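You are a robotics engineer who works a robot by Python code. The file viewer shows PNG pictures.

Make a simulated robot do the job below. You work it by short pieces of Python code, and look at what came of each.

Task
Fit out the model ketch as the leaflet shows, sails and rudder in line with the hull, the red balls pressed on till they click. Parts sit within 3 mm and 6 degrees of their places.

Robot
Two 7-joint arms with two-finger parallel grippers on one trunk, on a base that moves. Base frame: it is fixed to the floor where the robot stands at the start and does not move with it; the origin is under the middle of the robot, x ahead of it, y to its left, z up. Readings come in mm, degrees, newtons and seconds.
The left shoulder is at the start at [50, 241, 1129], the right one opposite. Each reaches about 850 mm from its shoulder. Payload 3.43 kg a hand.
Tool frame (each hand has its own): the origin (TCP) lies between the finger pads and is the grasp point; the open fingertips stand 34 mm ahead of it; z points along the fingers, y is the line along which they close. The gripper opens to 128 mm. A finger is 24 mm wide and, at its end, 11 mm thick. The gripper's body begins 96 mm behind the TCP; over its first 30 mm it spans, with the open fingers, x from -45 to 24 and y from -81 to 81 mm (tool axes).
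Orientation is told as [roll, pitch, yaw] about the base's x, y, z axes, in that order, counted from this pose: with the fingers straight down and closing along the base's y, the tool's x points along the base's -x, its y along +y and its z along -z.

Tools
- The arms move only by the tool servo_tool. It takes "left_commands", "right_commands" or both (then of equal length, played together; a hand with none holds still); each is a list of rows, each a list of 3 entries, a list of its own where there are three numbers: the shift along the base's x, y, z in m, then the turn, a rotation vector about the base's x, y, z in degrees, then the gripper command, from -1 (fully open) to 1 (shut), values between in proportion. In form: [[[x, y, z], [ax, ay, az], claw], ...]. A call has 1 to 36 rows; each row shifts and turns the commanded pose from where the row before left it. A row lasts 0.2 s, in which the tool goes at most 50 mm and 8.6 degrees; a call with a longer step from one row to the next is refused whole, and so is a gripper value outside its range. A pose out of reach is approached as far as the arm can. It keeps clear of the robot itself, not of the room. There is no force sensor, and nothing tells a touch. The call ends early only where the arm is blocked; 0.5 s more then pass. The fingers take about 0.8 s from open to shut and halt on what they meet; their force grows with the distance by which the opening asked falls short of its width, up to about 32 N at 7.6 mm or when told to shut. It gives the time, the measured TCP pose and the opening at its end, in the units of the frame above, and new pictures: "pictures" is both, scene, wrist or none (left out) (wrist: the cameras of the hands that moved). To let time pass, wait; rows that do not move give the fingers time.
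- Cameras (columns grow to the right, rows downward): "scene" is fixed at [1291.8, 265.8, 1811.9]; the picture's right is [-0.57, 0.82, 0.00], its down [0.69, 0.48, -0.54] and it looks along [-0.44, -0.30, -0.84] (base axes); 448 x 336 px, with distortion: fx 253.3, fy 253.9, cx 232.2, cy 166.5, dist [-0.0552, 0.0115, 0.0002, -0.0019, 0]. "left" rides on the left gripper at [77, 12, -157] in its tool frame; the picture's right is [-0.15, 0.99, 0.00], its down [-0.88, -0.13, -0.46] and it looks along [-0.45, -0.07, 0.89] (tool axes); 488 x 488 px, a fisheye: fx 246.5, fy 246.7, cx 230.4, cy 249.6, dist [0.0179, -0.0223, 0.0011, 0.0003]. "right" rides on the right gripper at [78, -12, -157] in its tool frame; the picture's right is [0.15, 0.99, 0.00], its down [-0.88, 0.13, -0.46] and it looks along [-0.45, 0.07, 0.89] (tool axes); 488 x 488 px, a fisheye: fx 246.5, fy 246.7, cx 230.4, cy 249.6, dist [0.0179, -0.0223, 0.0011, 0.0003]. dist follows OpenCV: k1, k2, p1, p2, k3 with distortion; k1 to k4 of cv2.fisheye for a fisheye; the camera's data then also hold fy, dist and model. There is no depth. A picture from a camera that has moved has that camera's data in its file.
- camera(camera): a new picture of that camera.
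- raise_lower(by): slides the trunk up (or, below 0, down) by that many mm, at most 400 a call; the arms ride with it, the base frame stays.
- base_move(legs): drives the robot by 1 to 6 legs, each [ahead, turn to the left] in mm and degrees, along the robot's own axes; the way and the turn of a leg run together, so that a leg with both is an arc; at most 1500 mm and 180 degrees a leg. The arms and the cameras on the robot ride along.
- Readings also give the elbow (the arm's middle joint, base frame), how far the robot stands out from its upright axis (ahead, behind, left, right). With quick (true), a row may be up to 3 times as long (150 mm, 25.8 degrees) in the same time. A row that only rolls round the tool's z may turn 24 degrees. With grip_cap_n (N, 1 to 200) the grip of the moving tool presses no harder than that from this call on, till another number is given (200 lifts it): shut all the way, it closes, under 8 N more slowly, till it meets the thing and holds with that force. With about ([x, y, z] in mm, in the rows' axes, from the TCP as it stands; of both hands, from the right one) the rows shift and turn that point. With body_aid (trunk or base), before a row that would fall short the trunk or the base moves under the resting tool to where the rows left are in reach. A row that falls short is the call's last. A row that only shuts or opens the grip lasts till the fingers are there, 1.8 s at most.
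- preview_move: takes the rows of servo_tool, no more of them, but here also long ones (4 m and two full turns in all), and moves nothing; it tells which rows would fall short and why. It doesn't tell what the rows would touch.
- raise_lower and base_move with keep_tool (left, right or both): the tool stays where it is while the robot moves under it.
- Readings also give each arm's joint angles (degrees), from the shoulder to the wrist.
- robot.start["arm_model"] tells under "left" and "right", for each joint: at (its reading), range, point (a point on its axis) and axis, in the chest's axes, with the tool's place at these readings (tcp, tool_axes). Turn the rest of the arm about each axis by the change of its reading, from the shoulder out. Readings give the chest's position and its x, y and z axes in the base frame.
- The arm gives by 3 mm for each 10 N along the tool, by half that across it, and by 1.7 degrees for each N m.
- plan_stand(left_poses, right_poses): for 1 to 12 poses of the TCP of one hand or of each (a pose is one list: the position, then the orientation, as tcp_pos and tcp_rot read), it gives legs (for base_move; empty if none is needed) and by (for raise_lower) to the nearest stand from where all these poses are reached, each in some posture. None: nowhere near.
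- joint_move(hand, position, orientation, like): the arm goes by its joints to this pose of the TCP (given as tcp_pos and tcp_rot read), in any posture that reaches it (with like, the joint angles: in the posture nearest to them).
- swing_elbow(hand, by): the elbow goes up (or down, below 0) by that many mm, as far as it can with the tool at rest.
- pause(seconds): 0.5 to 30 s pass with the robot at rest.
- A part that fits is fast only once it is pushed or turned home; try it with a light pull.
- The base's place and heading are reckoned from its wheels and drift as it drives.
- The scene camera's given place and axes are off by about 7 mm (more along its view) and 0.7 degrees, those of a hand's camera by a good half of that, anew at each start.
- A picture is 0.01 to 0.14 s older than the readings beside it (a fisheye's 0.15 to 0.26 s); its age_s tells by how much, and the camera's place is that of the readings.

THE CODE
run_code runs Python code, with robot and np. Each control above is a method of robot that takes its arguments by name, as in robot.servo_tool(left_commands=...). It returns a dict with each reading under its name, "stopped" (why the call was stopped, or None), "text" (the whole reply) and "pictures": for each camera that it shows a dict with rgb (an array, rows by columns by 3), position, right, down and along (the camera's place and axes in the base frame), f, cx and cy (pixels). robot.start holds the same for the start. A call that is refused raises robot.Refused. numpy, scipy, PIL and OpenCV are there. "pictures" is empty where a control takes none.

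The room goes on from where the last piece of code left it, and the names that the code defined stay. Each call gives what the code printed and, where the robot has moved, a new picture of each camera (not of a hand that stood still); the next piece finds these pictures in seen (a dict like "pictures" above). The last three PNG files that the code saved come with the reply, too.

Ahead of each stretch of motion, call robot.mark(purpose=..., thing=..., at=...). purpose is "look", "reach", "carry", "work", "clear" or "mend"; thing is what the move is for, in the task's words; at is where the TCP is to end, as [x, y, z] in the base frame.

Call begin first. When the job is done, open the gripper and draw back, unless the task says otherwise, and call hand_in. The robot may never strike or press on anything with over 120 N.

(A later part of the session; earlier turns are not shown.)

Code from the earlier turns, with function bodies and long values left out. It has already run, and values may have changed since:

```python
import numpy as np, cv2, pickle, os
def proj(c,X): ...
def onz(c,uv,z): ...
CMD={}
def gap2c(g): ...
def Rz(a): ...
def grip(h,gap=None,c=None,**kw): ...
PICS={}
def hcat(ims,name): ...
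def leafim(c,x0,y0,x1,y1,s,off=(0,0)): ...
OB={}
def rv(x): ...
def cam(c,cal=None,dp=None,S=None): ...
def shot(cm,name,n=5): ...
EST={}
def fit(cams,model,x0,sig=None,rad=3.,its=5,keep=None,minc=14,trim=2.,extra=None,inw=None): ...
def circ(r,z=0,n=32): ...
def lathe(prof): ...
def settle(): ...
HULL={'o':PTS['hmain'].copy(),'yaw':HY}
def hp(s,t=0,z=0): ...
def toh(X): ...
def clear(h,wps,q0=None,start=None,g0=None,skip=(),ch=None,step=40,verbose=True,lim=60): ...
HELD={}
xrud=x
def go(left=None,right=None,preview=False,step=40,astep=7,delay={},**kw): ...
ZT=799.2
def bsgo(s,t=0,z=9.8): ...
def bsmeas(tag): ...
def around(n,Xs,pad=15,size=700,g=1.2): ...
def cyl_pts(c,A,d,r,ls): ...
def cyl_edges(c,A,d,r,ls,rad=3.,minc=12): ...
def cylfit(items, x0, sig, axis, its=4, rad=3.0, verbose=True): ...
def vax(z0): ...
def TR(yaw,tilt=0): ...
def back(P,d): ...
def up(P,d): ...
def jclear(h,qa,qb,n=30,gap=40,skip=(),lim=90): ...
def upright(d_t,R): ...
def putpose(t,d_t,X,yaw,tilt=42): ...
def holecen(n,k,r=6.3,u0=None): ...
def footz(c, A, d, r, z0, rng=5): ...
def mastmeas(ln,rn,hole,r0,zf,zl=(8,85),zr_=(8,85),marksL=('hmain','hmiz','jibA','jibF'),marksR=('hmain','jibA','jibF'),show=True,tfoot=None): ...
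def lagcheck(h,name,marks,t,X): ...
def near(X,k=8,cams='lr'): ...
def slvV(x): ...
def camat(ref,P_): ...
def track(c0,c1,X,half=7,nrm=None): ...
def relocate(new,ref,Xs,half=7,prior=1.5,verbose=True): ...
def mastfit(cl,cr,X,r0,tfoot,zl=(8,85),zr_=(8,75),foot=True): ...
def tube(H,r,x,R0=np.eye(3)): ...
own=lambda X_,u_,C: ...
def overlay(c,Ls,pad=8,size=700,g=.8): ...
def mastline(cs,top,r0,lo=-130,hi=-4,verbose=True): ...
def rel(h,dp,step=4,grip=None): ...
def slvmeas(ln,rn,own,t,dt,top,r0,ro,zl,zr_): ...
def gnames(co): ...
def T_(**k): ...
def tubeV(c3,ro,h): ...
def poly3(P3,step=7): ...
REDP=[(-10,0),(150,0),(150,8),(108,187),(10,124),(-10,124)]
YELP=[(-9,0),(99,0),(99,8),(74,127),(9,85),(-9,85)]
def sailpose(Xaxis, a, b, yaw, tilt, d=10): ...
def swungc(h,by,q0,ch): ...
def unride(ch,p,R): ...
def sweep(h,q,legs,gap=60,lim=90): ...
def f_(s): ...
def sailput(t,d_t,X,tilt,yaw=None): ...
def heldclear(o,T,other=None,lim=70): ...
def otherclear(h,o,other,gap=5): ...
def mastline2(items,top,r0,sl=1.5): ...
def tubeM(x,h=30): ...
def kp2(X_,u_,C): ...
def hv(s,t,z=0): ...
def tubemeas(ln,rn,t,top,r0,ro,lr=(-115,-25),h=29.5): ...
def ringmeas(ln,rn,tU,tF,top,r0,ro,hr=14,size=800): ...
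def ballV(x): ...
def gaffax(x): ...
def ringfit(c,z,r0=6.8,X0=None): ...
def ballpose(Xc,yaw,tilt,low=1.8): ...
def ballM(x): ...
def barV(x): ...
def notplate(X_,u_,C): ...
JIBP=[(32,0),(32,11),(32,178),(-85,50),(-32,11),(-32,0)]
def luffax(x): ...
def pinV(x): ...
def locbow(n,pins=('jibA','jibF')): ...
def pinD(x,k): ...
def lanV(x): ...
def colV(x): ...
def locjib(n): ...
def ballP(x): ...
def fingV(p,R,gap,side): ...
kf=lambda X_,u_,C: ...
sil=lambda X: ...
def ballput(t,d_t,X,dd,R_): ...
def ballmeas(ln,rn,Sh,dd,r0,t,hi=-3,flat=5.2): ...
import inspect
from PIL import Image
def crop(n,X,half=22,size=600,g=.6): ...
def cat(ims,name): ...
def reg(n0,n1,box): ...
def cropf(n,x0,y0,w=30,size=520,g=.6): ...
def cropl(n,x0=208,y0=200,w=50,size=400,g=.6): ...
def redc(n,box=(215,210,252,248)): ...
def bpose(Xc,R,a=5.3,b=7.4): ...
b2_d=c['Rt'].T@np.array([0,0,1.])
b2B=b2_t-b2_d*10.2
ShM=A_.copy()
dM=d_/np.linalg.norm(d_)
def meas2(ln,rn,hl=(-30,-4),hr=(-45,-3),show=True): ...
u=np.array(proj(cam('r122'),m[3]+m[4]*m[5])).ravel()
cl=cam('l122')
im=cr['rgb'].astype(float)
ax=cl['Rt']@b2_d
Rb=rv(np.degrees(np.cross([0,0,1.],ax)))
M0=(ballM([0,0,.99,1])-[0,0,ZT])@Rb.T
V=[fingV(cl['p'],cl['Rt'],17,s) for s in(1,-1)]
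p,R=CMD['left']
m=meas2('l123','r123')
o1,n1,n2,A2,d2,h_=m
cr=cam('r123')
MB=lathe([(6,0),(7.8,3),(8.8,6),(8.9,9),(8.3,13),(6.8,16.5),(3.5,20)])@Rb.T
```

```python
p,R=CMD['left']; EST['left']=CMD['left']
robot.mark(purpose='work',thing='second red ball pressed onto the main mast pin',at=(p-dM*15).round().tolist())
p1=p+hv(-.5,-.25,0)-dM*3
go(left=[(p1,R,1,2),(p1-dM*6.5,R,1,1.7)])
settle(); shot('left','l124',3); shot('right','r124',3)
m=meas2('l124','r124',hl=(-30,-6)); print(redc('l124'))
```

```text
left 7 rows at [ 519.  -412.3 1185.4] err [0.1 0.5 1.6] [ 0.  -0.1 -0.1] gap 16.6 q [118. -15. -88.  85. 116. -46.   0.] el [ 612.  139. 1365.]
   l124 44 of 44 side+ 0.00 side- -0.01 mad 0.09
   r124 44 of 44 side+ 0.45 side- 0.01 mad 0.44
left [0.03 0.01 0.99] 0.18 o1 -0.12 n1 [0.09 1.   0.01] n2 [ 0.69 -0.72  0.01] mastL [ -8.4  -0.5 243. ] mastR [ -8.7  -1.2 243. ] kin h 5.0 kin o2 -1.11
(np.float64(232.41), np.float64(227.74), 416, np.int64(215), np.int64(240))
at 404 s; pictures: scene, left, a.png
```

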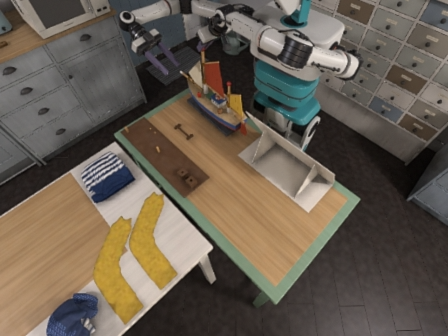

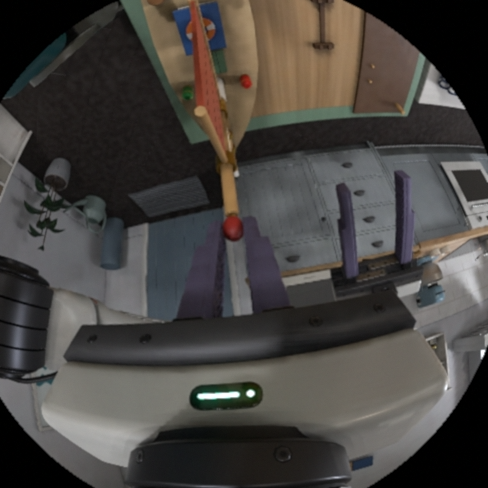

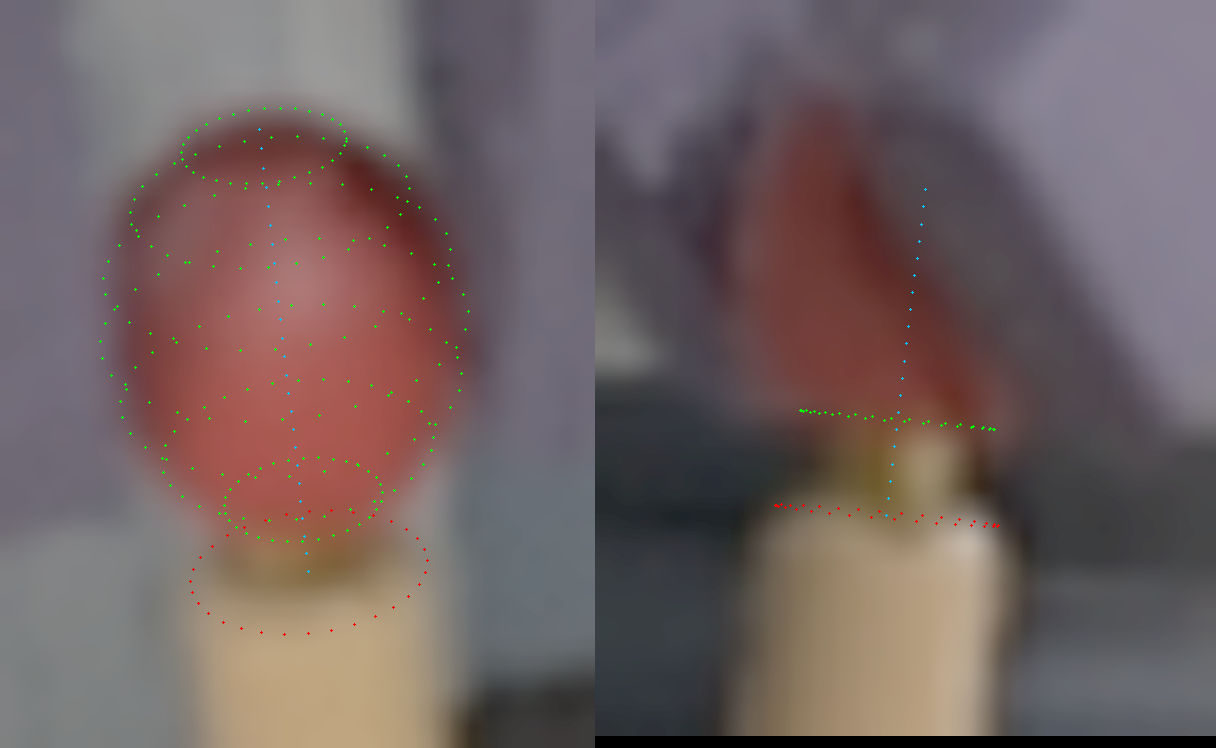

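```python
p,R=CMD['left']; EST['left']=CMD['left']
go(left=[(p-dM*11,R,1,1.6)])
settle(); shot('left','l125',3); shot('right','r125',3)
print(redc('l125'))
cat([cropf(n,325,264,36,520,.5) for n in('r123','r124','r125')],'a.png')
cat([cropl(n,208,195,size=520) for n in('l123','l124','l125')],'b.png')
```

```text
left 8 rows at [ 520.4 -412.9 1180.3] err [1.5 0.2 7.5] [-1.   0.1  0.2] gap 16.6 q [117. -14. -88.  86. 115. -45.   1.] el [ 615.  146. 1367.]
(np.float64(232.51), np.float64(228.0), 414, np.int64(216), np.int64(240))
at 406 s; pictures: scene, left, a.png, b.png
```

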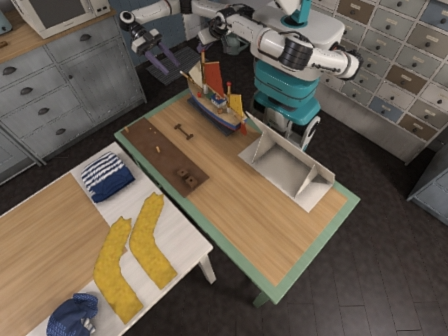

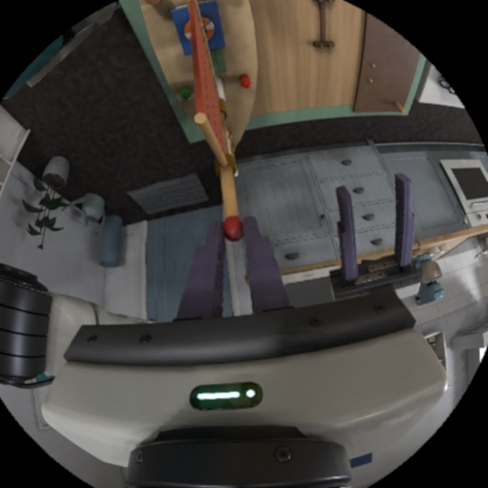

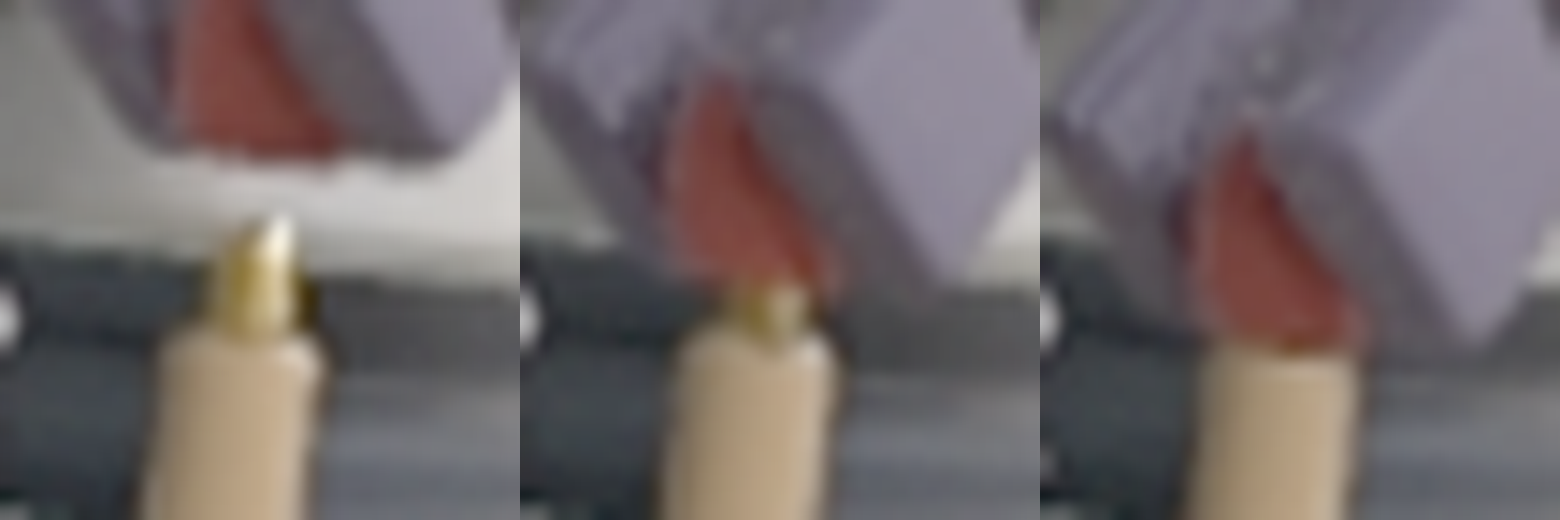

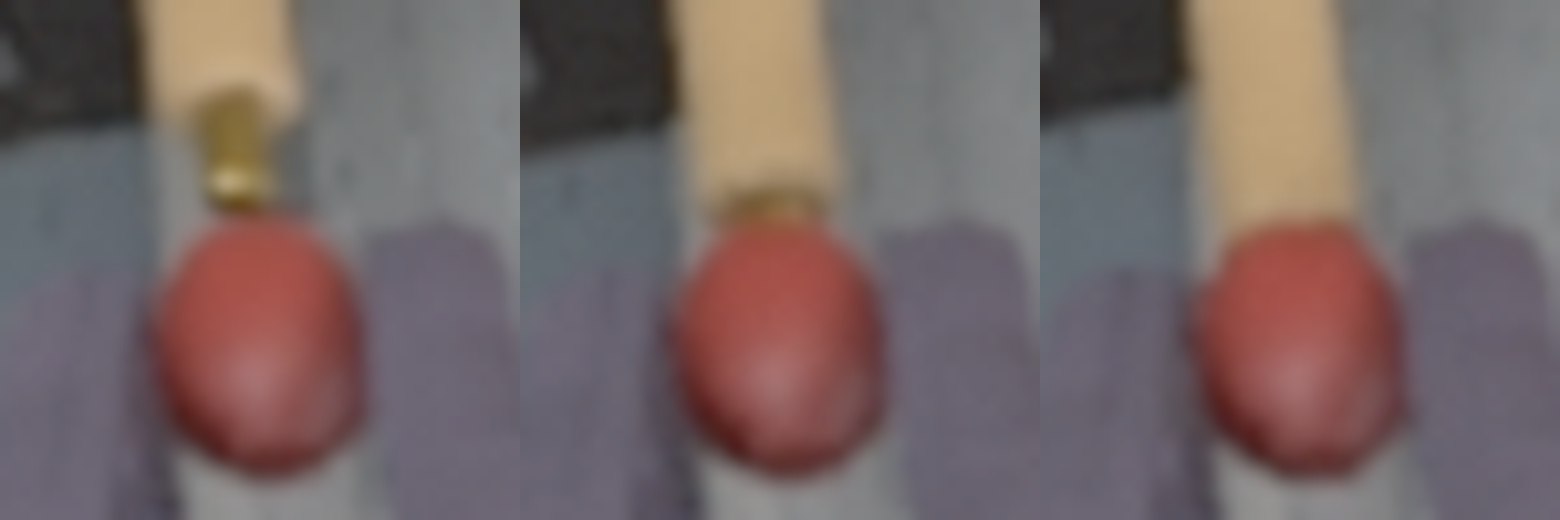

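```python
p,R=CMD['left']; EST['left']=CMD['left']
go(left=[(p+dM*10.5,R,1,2.5)])
settle(); shot('left','l126',3); shot('right','r126',3)
print(redc('l126'))
cat([cropf(n,325,264,36,520,.5) for n in('r124','r125','r126')],'a.png')
cat([cropl(n,208,195,size=520) for n in('l124','l125','l126')],'b.png')
```

```text
left 6 rows at [ 520.2 -412.1 1182.6] err [ 1.3  0.7 -0.7] [ 0.1 -0.2  0.2] gap 16.6 q [117. -15. -88.  86. 116. -47.   1.] el [ 615.  141. 1365.]
(np.float64(232.46), np.float64(228.07), 412, np.int64(216), np.int64(240))
at 409 s; pictures: scene, left, a.png, b.png
```

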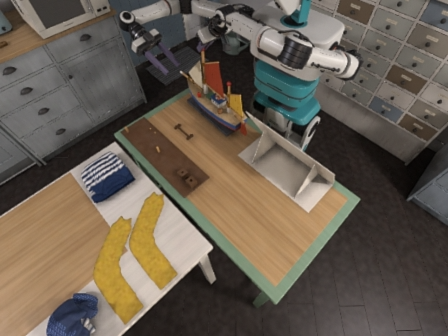

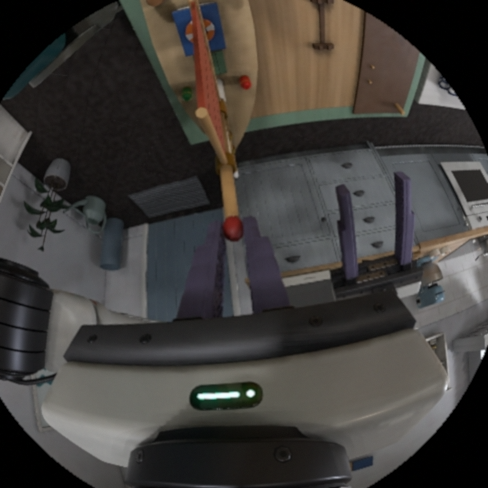

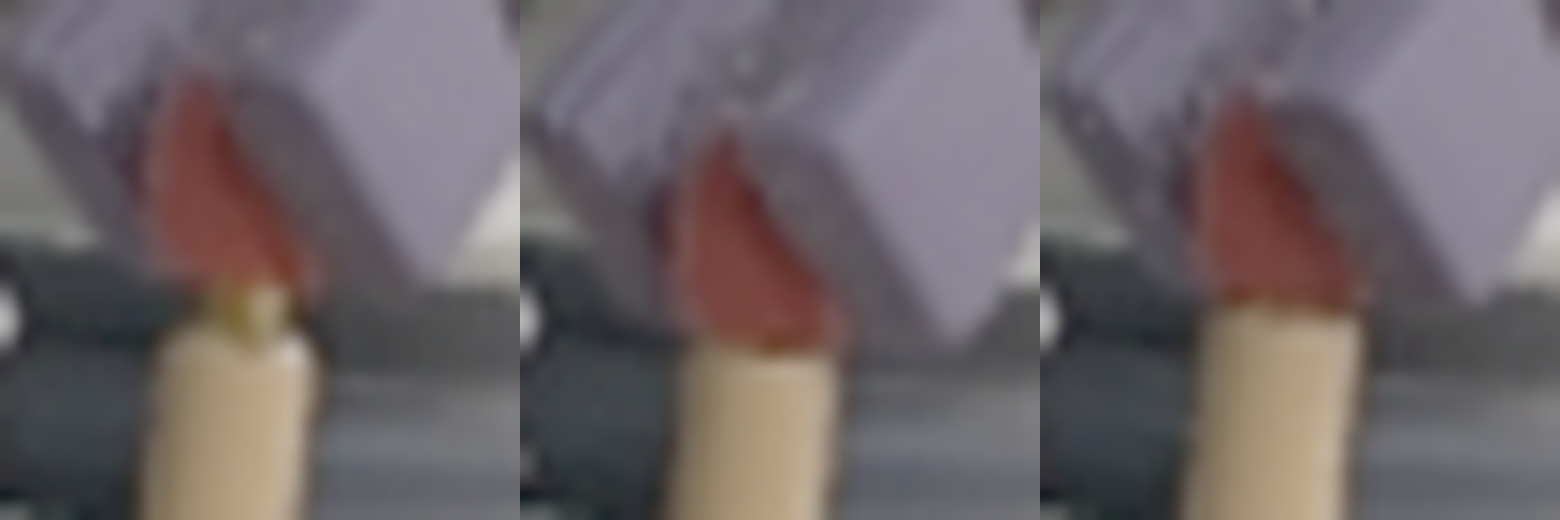

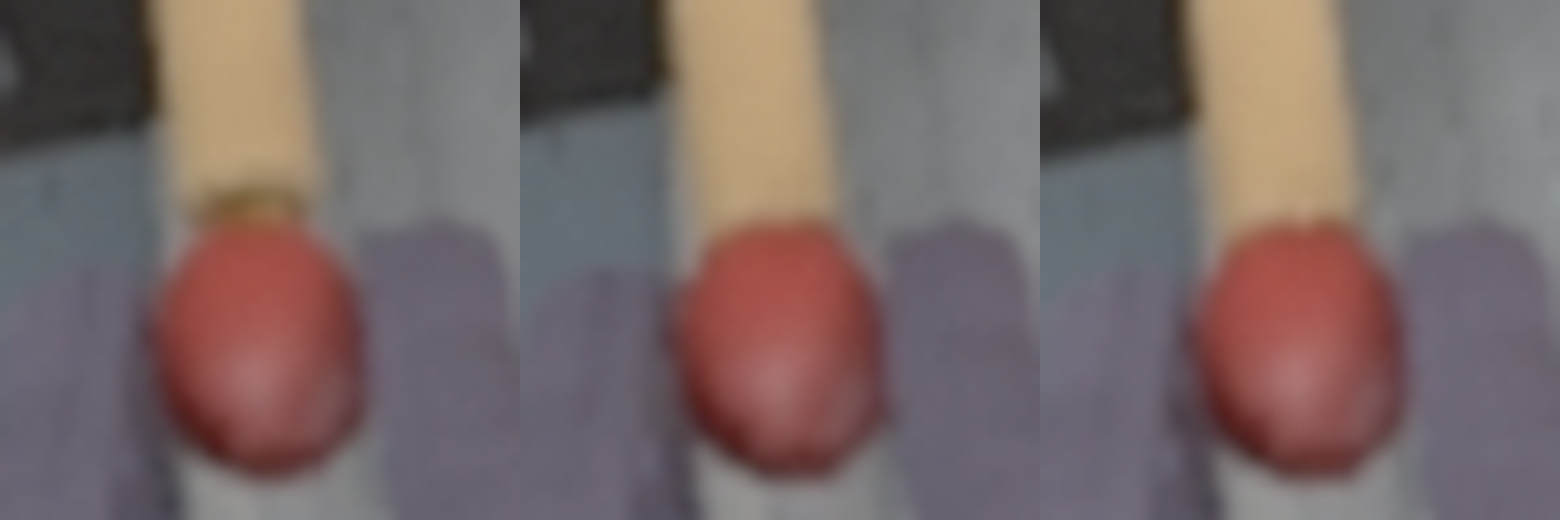

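```python
p,R=CMD['left']; EST['left']=CMD['left']
robot.mark(purpose='work',thing='red ball and main mast pressed back home',at=(p-dM*7).round().tolist())
go(left=[(p-dM*7.5,R,1,2.5)])
p=CMD['left'][0]
pL=p+dM*45-R[:,2]*35
robot.mark(purpose='clear',thing='red ball on the main mast',at=pL.round().tolist())
grip('left',gap=44); HELD['left']=None
o=clear('left',[(p+dM*25,R,gap2c(44),20),(pL,R,gap2c(70),25)],lim=70)
go(left=[(p+dM*25,R,gap2c(44),20),(pL,R,gap2c(70),25)])
settle(); shot('left','l127',3); shot('right','r127',3); shot('scene','s127',3)
cat([cropf(n,325,264,36,520,.5) for n in('r123','r127')],'a.png')
def big(n,box,k=4,flip=False,g=.7):
    x0,y0,x1,y1=box; im=cam(n)['rgb'][y0:y1,x0:x1].astype(float); im=(255*(im/255)**g).clip(0,255).astype(np.uint8)
    if flip: im=im[::-1,::-1]
    return Image.fromarray(np.ascontiguousarray(im)).resize(((x1-x0)*k,(y1-y0)*k),Image.LANCZOS)
cat([big('r127',(240,20,450,310),4,True),big('l127',(130,0,290,230),5)],'b.png')
```

```text
left 5 rows at [ 519.4 -412.5 1180. ] err [0.5 0.5 4.2] [-0.6  0.1  0.2] gap 16.6 q [118. -14. -89.  86. 116. -45.   1.] el [ 612.  148. 1368.]
left gap 43.7 [517.0, -411.2, 1176.1] None
left 5 rows; end q [122. -10. -82.  84. 122. -54.  -2.] elbow [ 600.  168. 1393.] maxerr 0.0 margins [ 48.   9.  59.  58.  42.  61. 170.] 
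    {'main': (22, 'fing', 0), 'red': (52, 'fing', 0)}
left 5 rows at [ 525.8 -388.  1248.2] err [0.7 1.6 0.9] [-0.1 -0.2  0.3] gap 69.7 q [122. -10. -82.  84. 122. -54.  -2.] el [ 607.  167. 1392.]
at 413 s; pictures: scene, left, a.png, b.png
```

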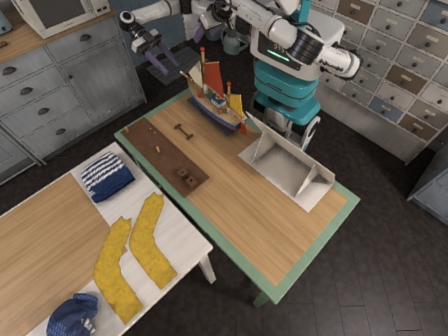

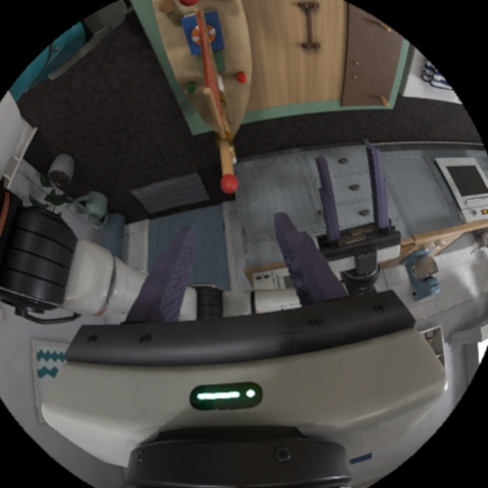

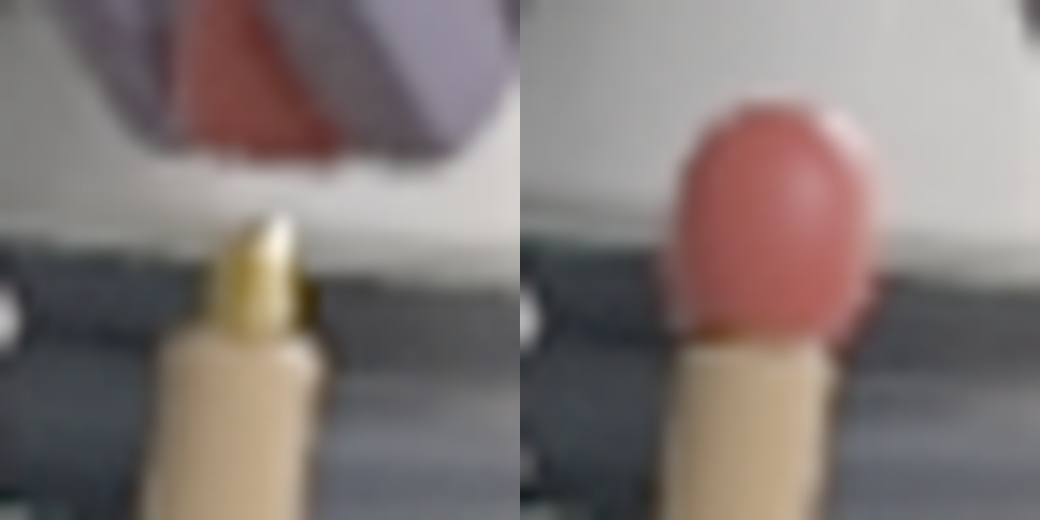

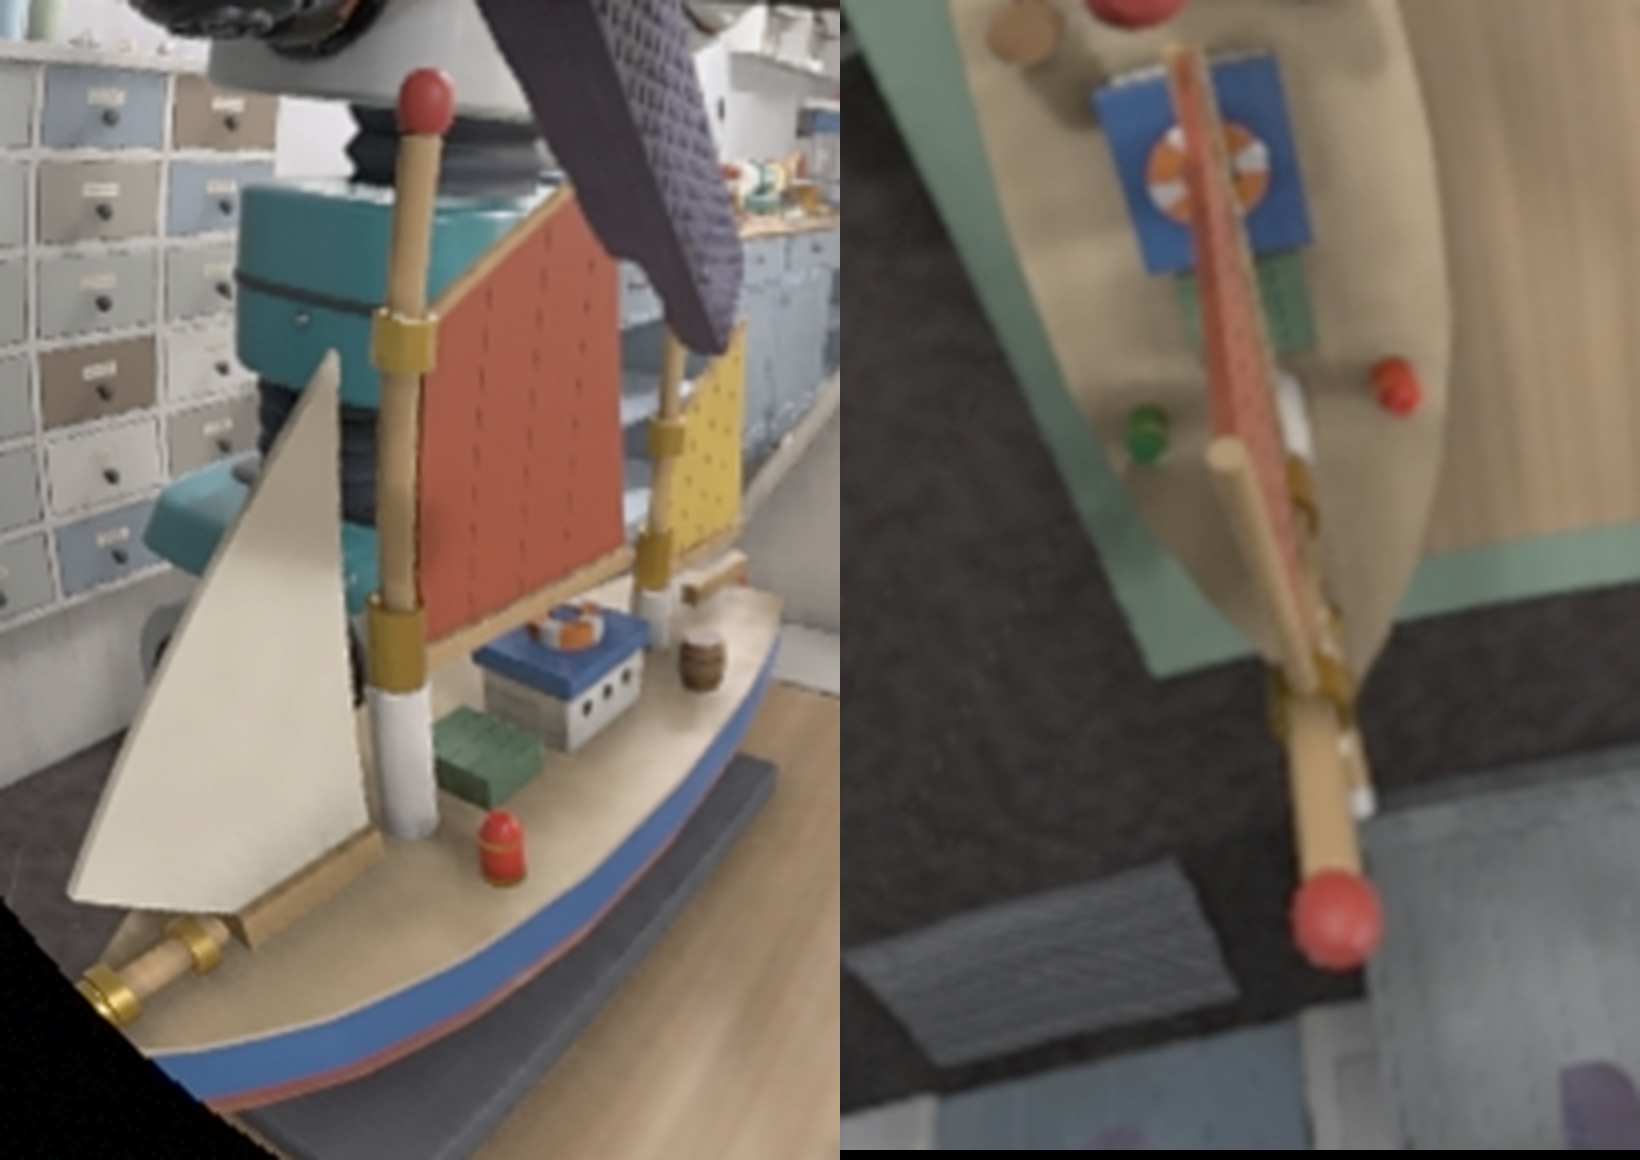

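```python
for k in('red','yel','jib','rudderP'):
    H=np.array([toh(x) for x in OB[k]]); print(k,len(H),H.min(0).round(1),H.max(0).round(1))
names=[k for k in globals() if not k.startswith('_')]; print(len(names)); print([k for k in names if any(s in k.lower() for s in('sail','yel','red','jib','rud','leaf','shots','cams'))])
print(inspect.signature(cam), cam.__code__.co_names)
```

```text
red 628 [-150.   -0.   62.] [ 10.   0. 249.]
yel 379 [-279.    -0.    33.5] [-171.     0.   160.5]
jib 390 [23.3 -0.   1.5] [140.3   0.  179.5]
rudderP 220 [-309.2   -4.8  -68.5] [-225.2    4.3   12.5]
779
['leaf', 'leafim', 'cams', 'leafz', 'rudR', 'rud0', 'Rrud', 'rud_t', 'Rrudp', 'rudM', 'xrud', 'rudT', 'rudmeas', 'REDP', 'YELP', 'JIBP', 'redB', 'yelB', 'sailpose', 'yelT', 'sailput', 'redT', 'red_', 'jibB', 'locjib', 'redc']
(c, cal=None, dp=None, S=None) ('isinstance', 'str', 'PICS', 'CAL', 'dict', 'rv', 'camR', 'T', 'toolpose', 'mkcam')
at 413 s; pictures: none, as the robot has not moved
```

```python
print(REDP,YELP,JIBP)
print(list(PICS.keys())[-30:])
cat([big('l117',(140,80,380,300),4),big('l116',(140,80,380,300),4)],'a.png')
```

```text
[(-10, 0), (150, 0), (150, 8), (108, 187), (10, 124), (-10, 124)] [(-9, 0), (99, 0), (99, 8), (74, 127), (9, 85), (-9, 85)] [(32, 0), (32, 11), (32, 178), (-85, 50), (-32, 11), (-32, 0)]
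['l113', 'r113', 'l114', 'r114', 'l115', 'r115', 'l116', 'r116', 'l117', 'r117', 'l118', 'r118', 's118', 'l119', 's119', 'l120', 'l121', 'l122', 'r122', 'l123', 'r123', 'l124', 'r124', 'l125', 'r125', 'l126', 'r126', 'l127', 'r127', 's127']
at 413 s; pictures: a.png
```

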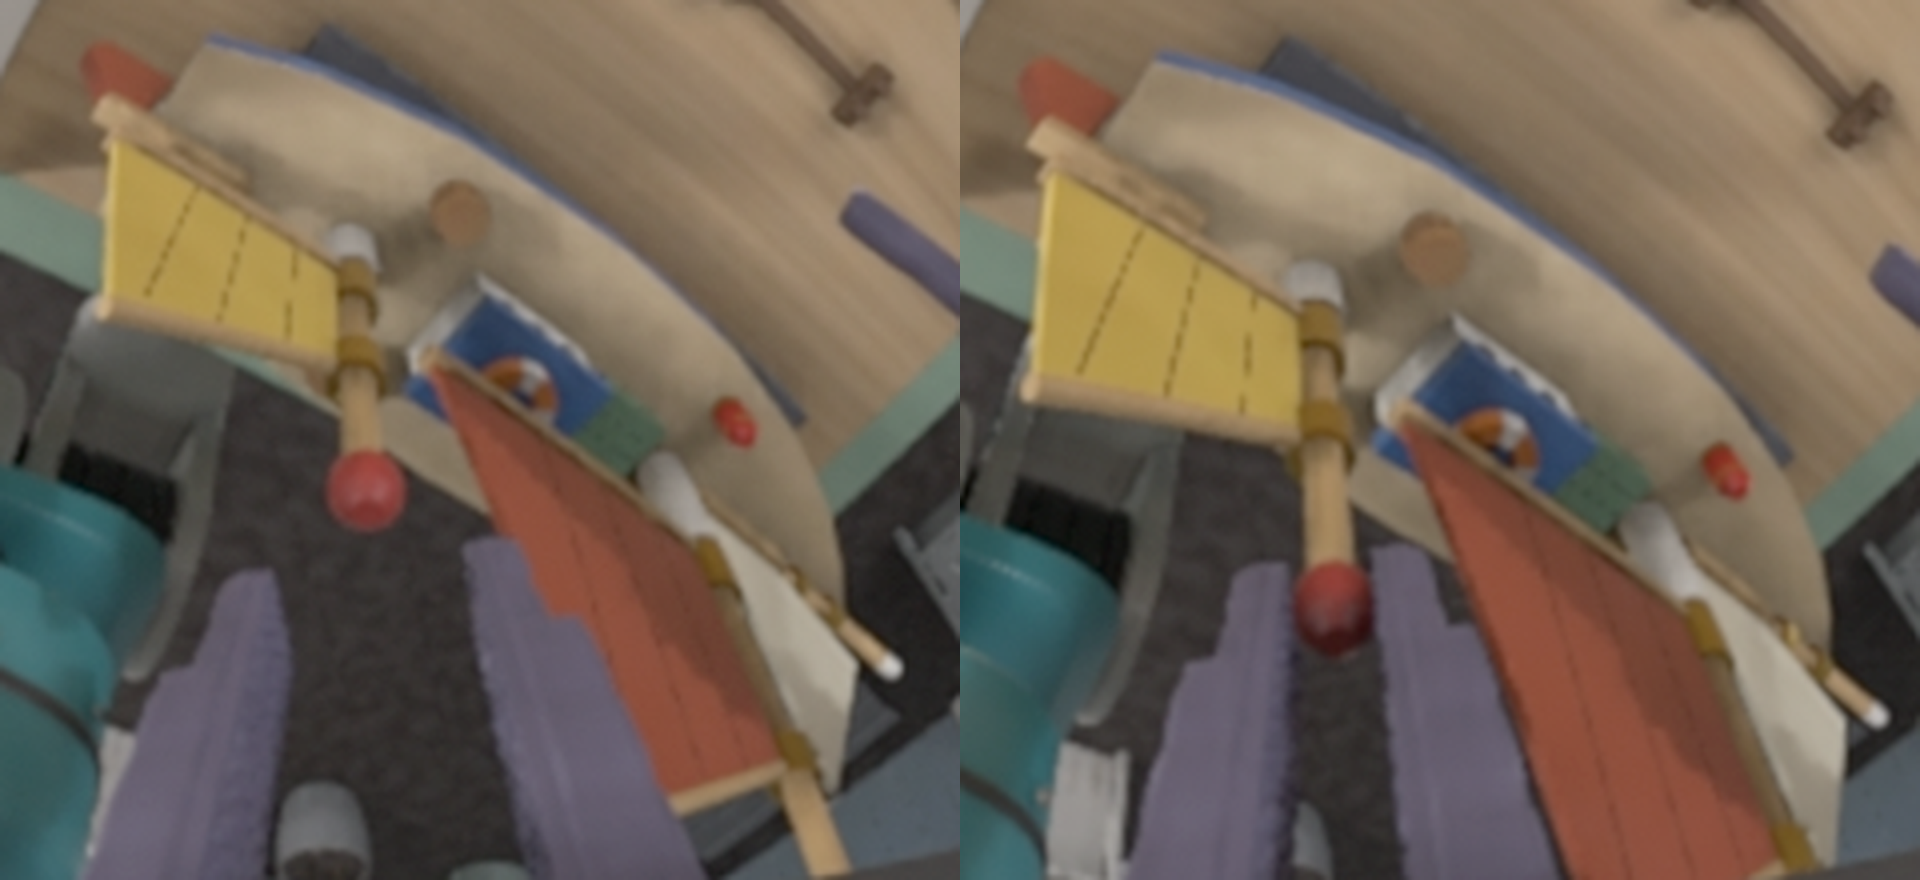

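```python
z0=hp(0,0,0)[2]
def hz(n,u,z): return toh(onz(cam(n),u,z0+z)).round(1)
o=-.375
for nm,n,u,z in[('yel boom end','l117',(166.3,115.3),36),('yel gaff tip','l117',(165.3,156.6),156),('miz ball','l117',(231.7,202.3),171.5),('miz lower ring top','l117',(229.2,154.6),33.5+26),('red boom end','l117',(247,169.3),62),('tiller aft','l117',(166.3,106.8),12.5),('tiller fwd','l117',(200.2,124),12.5),('stern port corner','l117',(192.3,90.5),1.5),('bowsprit tip','l117',(362.3,246),12),
    ('red boom end','l127',(199,10.3),62),('red gaff tip','l127',(207,91),243),('main ball','l127',(229.6,183.6),253),('ring','l127',(203.8,34.5),52),('bowsprit tip','l127',(234.6,160),12),('green','l127',(191.4,87),15),('redl','l127',(241.4,77),15)]:
    print(n,nm,hz(n,(u[0]+o,u[1]+o),z))
def sailpts(Pp,s0,z_,sg,lean=0):
    Q=np.array(Pp+[Pp[0]],float); L=np.vstack([np.linspace(Q[i],Q[i+1],14) for i in range(len(Q)-1)])
    a=np.radians(lean); s=sg*L[:,0]; z=L[:,1]+z_+26
    return np.array([hp(s0+si*np.cos(a)-zi*np.sin(a),0,si*np.sin(a)+zi*np.cos(a)-26) for si,zi in zip(s,z)])
SS=[sailpts(REDP,0,62,-1,1.8),sailpts(YELP,-180,33.5,-1,1.4),sailpts(JIBP,55.3,1.5,-1)]
hcat([overlay(cam('l117'),SS+[OB['rudderP']],size=850,pad=8,g=.7),overlay(cam('r127'),SS,size=850,pad=8,g=.7)],'a.png')
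```

```text
l117 yel boom end [-278.4   -2.9   36. ]
l117 yel gaff tip [-258.    -0.2  156. ]
l117 miz ball [-183.1   -0.1  171.5]
l117 miz lower ring top [-180.5    2.7   59.5]
l117 red boom end [-148.1   -0.2   62. ]
l117 tiller aft [-285.3    0.8   12.5]
l117 tiller fwd [-230.1    4.1   12.5]
l117 stern port corner [-267.    38.1    1.5]
l117 bowsprit tip [213.6   2.1  12. ]
l127 red boom end [-146.3    2.1   62. ]
l127 red gaff tip [-116.8    0.7  243. ]
l127 main ball [ -8.8   0.3 253. ]
l127 ring [-104.6    0.    52. ]
l127 bowsprit tip [215.8   2.6  12. ]
l127 green [  0.6 -43.4  15. ]
l127 redl [-0.2 43.5 15. ]
at 413 s; pictures: a.png
```

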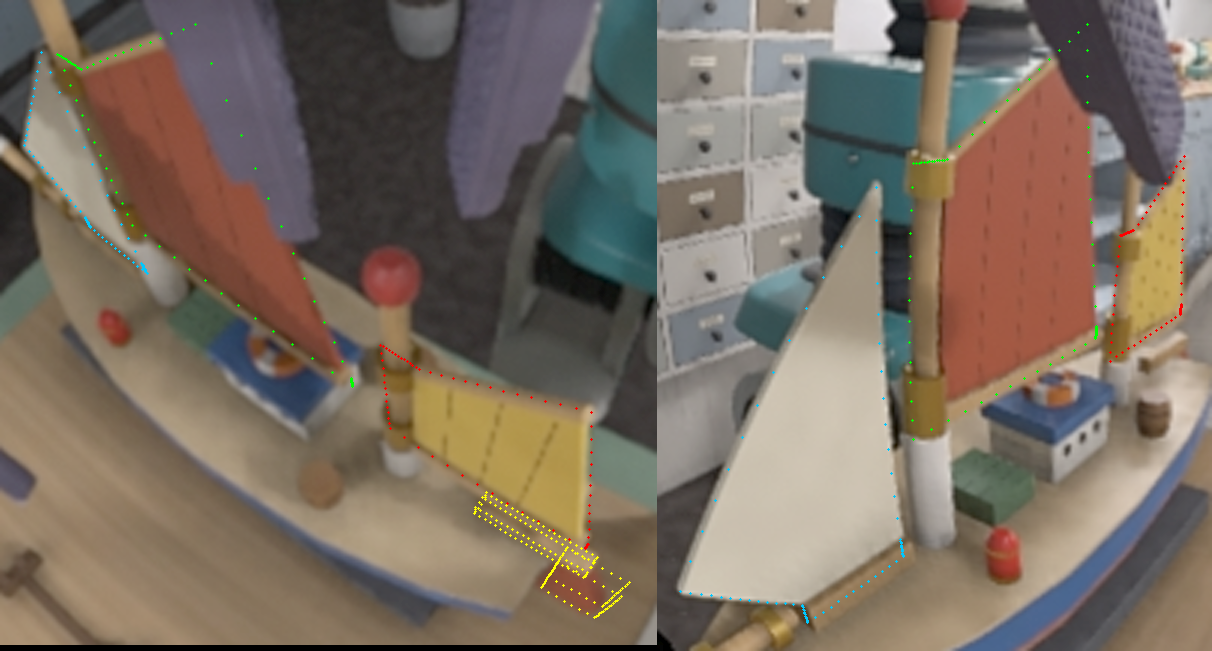

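```python
H=np.array([toh(x) for x in OB['rudderP']]); print(xrud.round(1))
def til(yaw,piv=-276):
    a=np.radians(yaw); C=np.array([[s,t,z] for s,t,z in[(-286,-4.5,12.5),(-226,-4.5,12.5),(-226,4.5,12.5),(-286,4.5,12.5),(-286,-4.5,12.5),(-286,4.5,12.5),(-286,4.5,3),(-226,4.5,3),(-226,4.5,12.5)]],float)
    L=np.vstack([np.linspace(C[i],C[i+1],10) for i in range(len(C)-1)]); L[:,0]-=piv
    return np.array([hp(piv+s*np.cos(a)-t*np.sin(a),s*np.sin(a)+t*np.cos(a),z) for s,t,z in L])
hcat([overlay(cam('l117'),[til(y)],size=520,pad=8,g=.9) for y in(-4,0,4)],'a.png')
cat([big('r127',(340,40,440,110),9,True),big('l117',(150,82,220,140),10,True,1.0)],'b.png')
print([k for k in PICS.keys() if k[0] in 'lr'][35:])
```

```text
[844.  285.2 805.1  66.5  -0.3  13.5  13.4 -32.6  30.   11.3 -18.  -69.4 -52.3 -54.3 -44.5 -17.6]
['l23', 'r24', 'l24', 'l25', 'r25', 'r26', 'l27', 'r27', 'r28', 'l28', 'r29', 'l30', 'r30', 'red_0', 'red_1', 'red_in', 'r31', 'r32', 'l33', 'r33', 'l34', 'l35', 'l36', 'l37', 'l38', 'r38', 'l39', 'r39', 'r40', 'l40', 'r41', 'l41', 'r42', 'l42', 'r43', 'r44', 'l44', 'r45', 'l45', 'r46', 'l46', 'r47', 'l47', 'r48', 'l48', 'l49', 'r49', 'r50', 'l50', 'l51', 'l52', 'r52', 'l53', 'r53', 'l54', 'r54', 'l55', 'l56', 'r56', 'l57', 'r57', 'l58', 'r58', 'l59', 'r59', 'l60', 'r60', 'l61', 'r61', 'l62', 'r62', 'l63', 'r63', 'l64', 'r64', 'l65', 'r65', 'l66', 'r66', 'l67', 'r67', 'l68', 'r68', 'l69', 'r69', 'l70', 'r70', 'l71', 'r71', 'l72', 'r72', 'l73', 'r73', 'l74', 'r74', 'r75', 'r76', 'r77', 'l78', 'r78', 'l79', 'r79', 'l80', 'r80', 'l81', 'r81', 'l82', 'r82', 'l83', 'r83', 'r85', 'l85', 'r86', 'r87', 'l88', 'r88', 'r89', 'l89', 'r90', 'l90', 'l91', 'l92', 'r92', 'r93', 'l93', 'l94', 'r94', 'l95', 'r95', 'l96', 'r96', 'r97', 'l98', 'r98', 'l99', 'r99', 'l100', 'r100',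 'r101', 'l101', 'r102', 'r103', 'r104', 'r105', 'l105', 'r106', 'l106', 'r107', 'r108', 'l108', 'l109', 'r109', 'l110', 'r110', 'l111', 'r111', 'l112', 'r112', 'l113', 'r113', 'l114', 'r114', 'l115', 'r115', 'l116', 'r116', 'l117', 'r117', 'l118', 'r118', 'l119', 'l120', 'l121', 'l122', 'r122', 'l123', 'r123', 'l124', 'r124', 'l125', 'r125', 'l126', 'r126', 'l127', 'r127']
at 413 s; pictures: a.png, b.png
```

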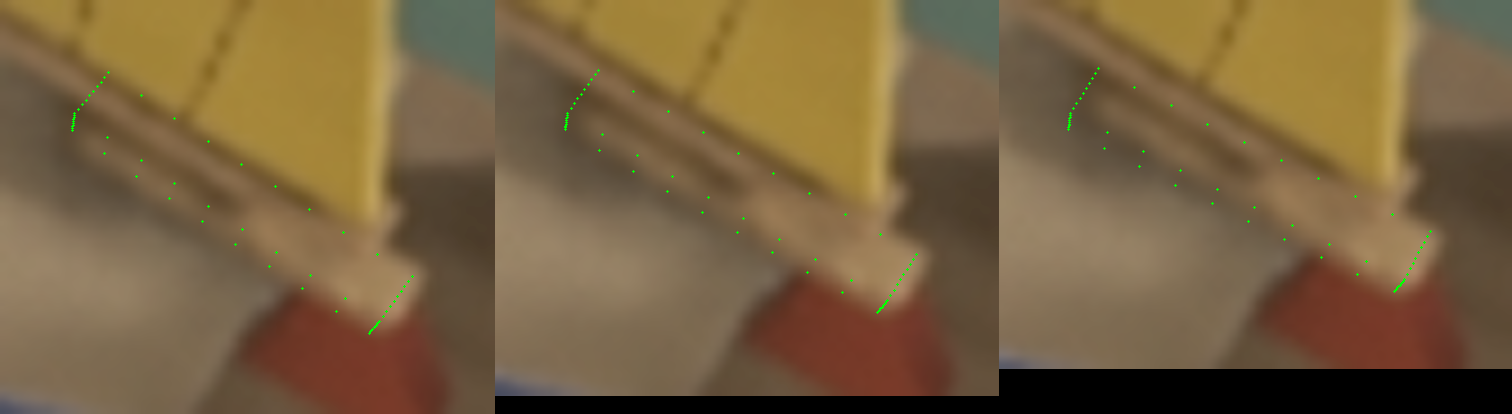

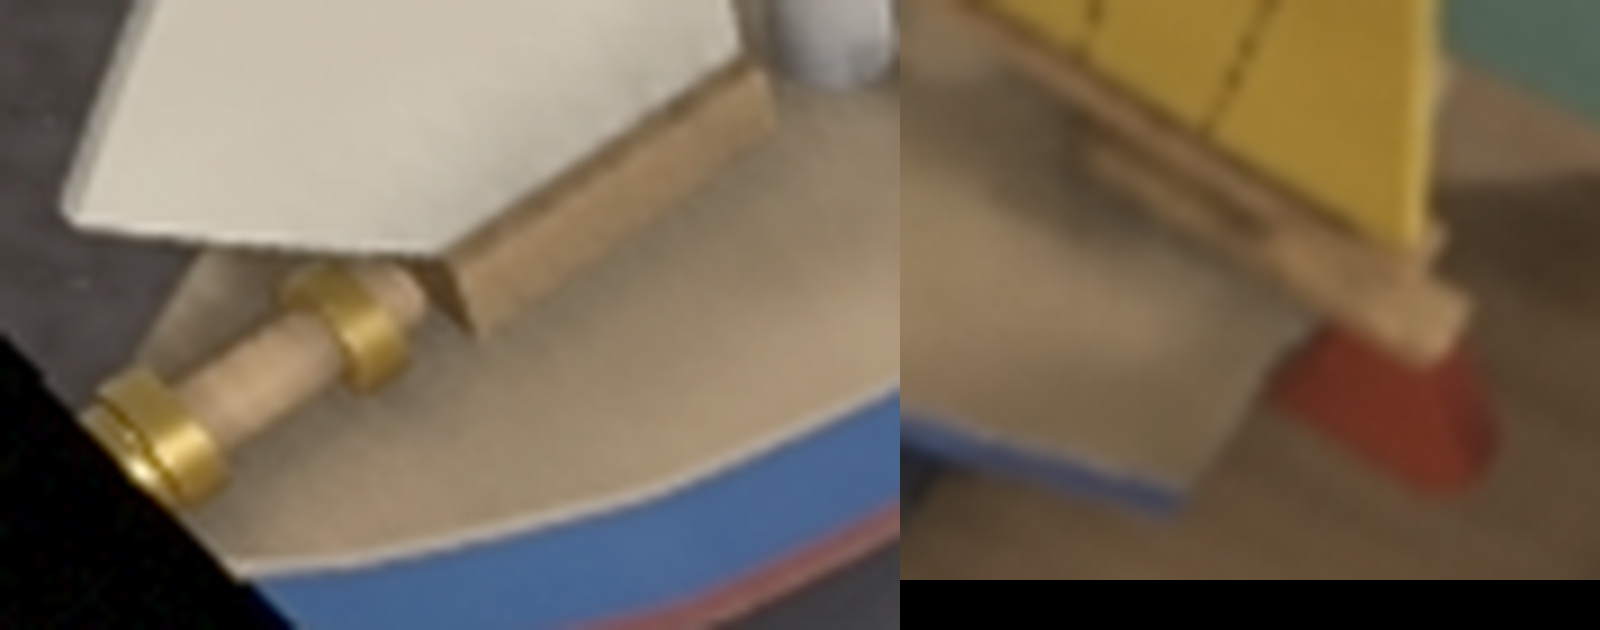

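```python
for n,f in(('leaf1','a.png'),('leaf2','b.png')):
    try: leafim(cam(n),0,0,1380,1020,3.2).save(f)
    except Exception as e: print(n,e)
```

```text
at 413 s; pictures: a.png, b.png
```

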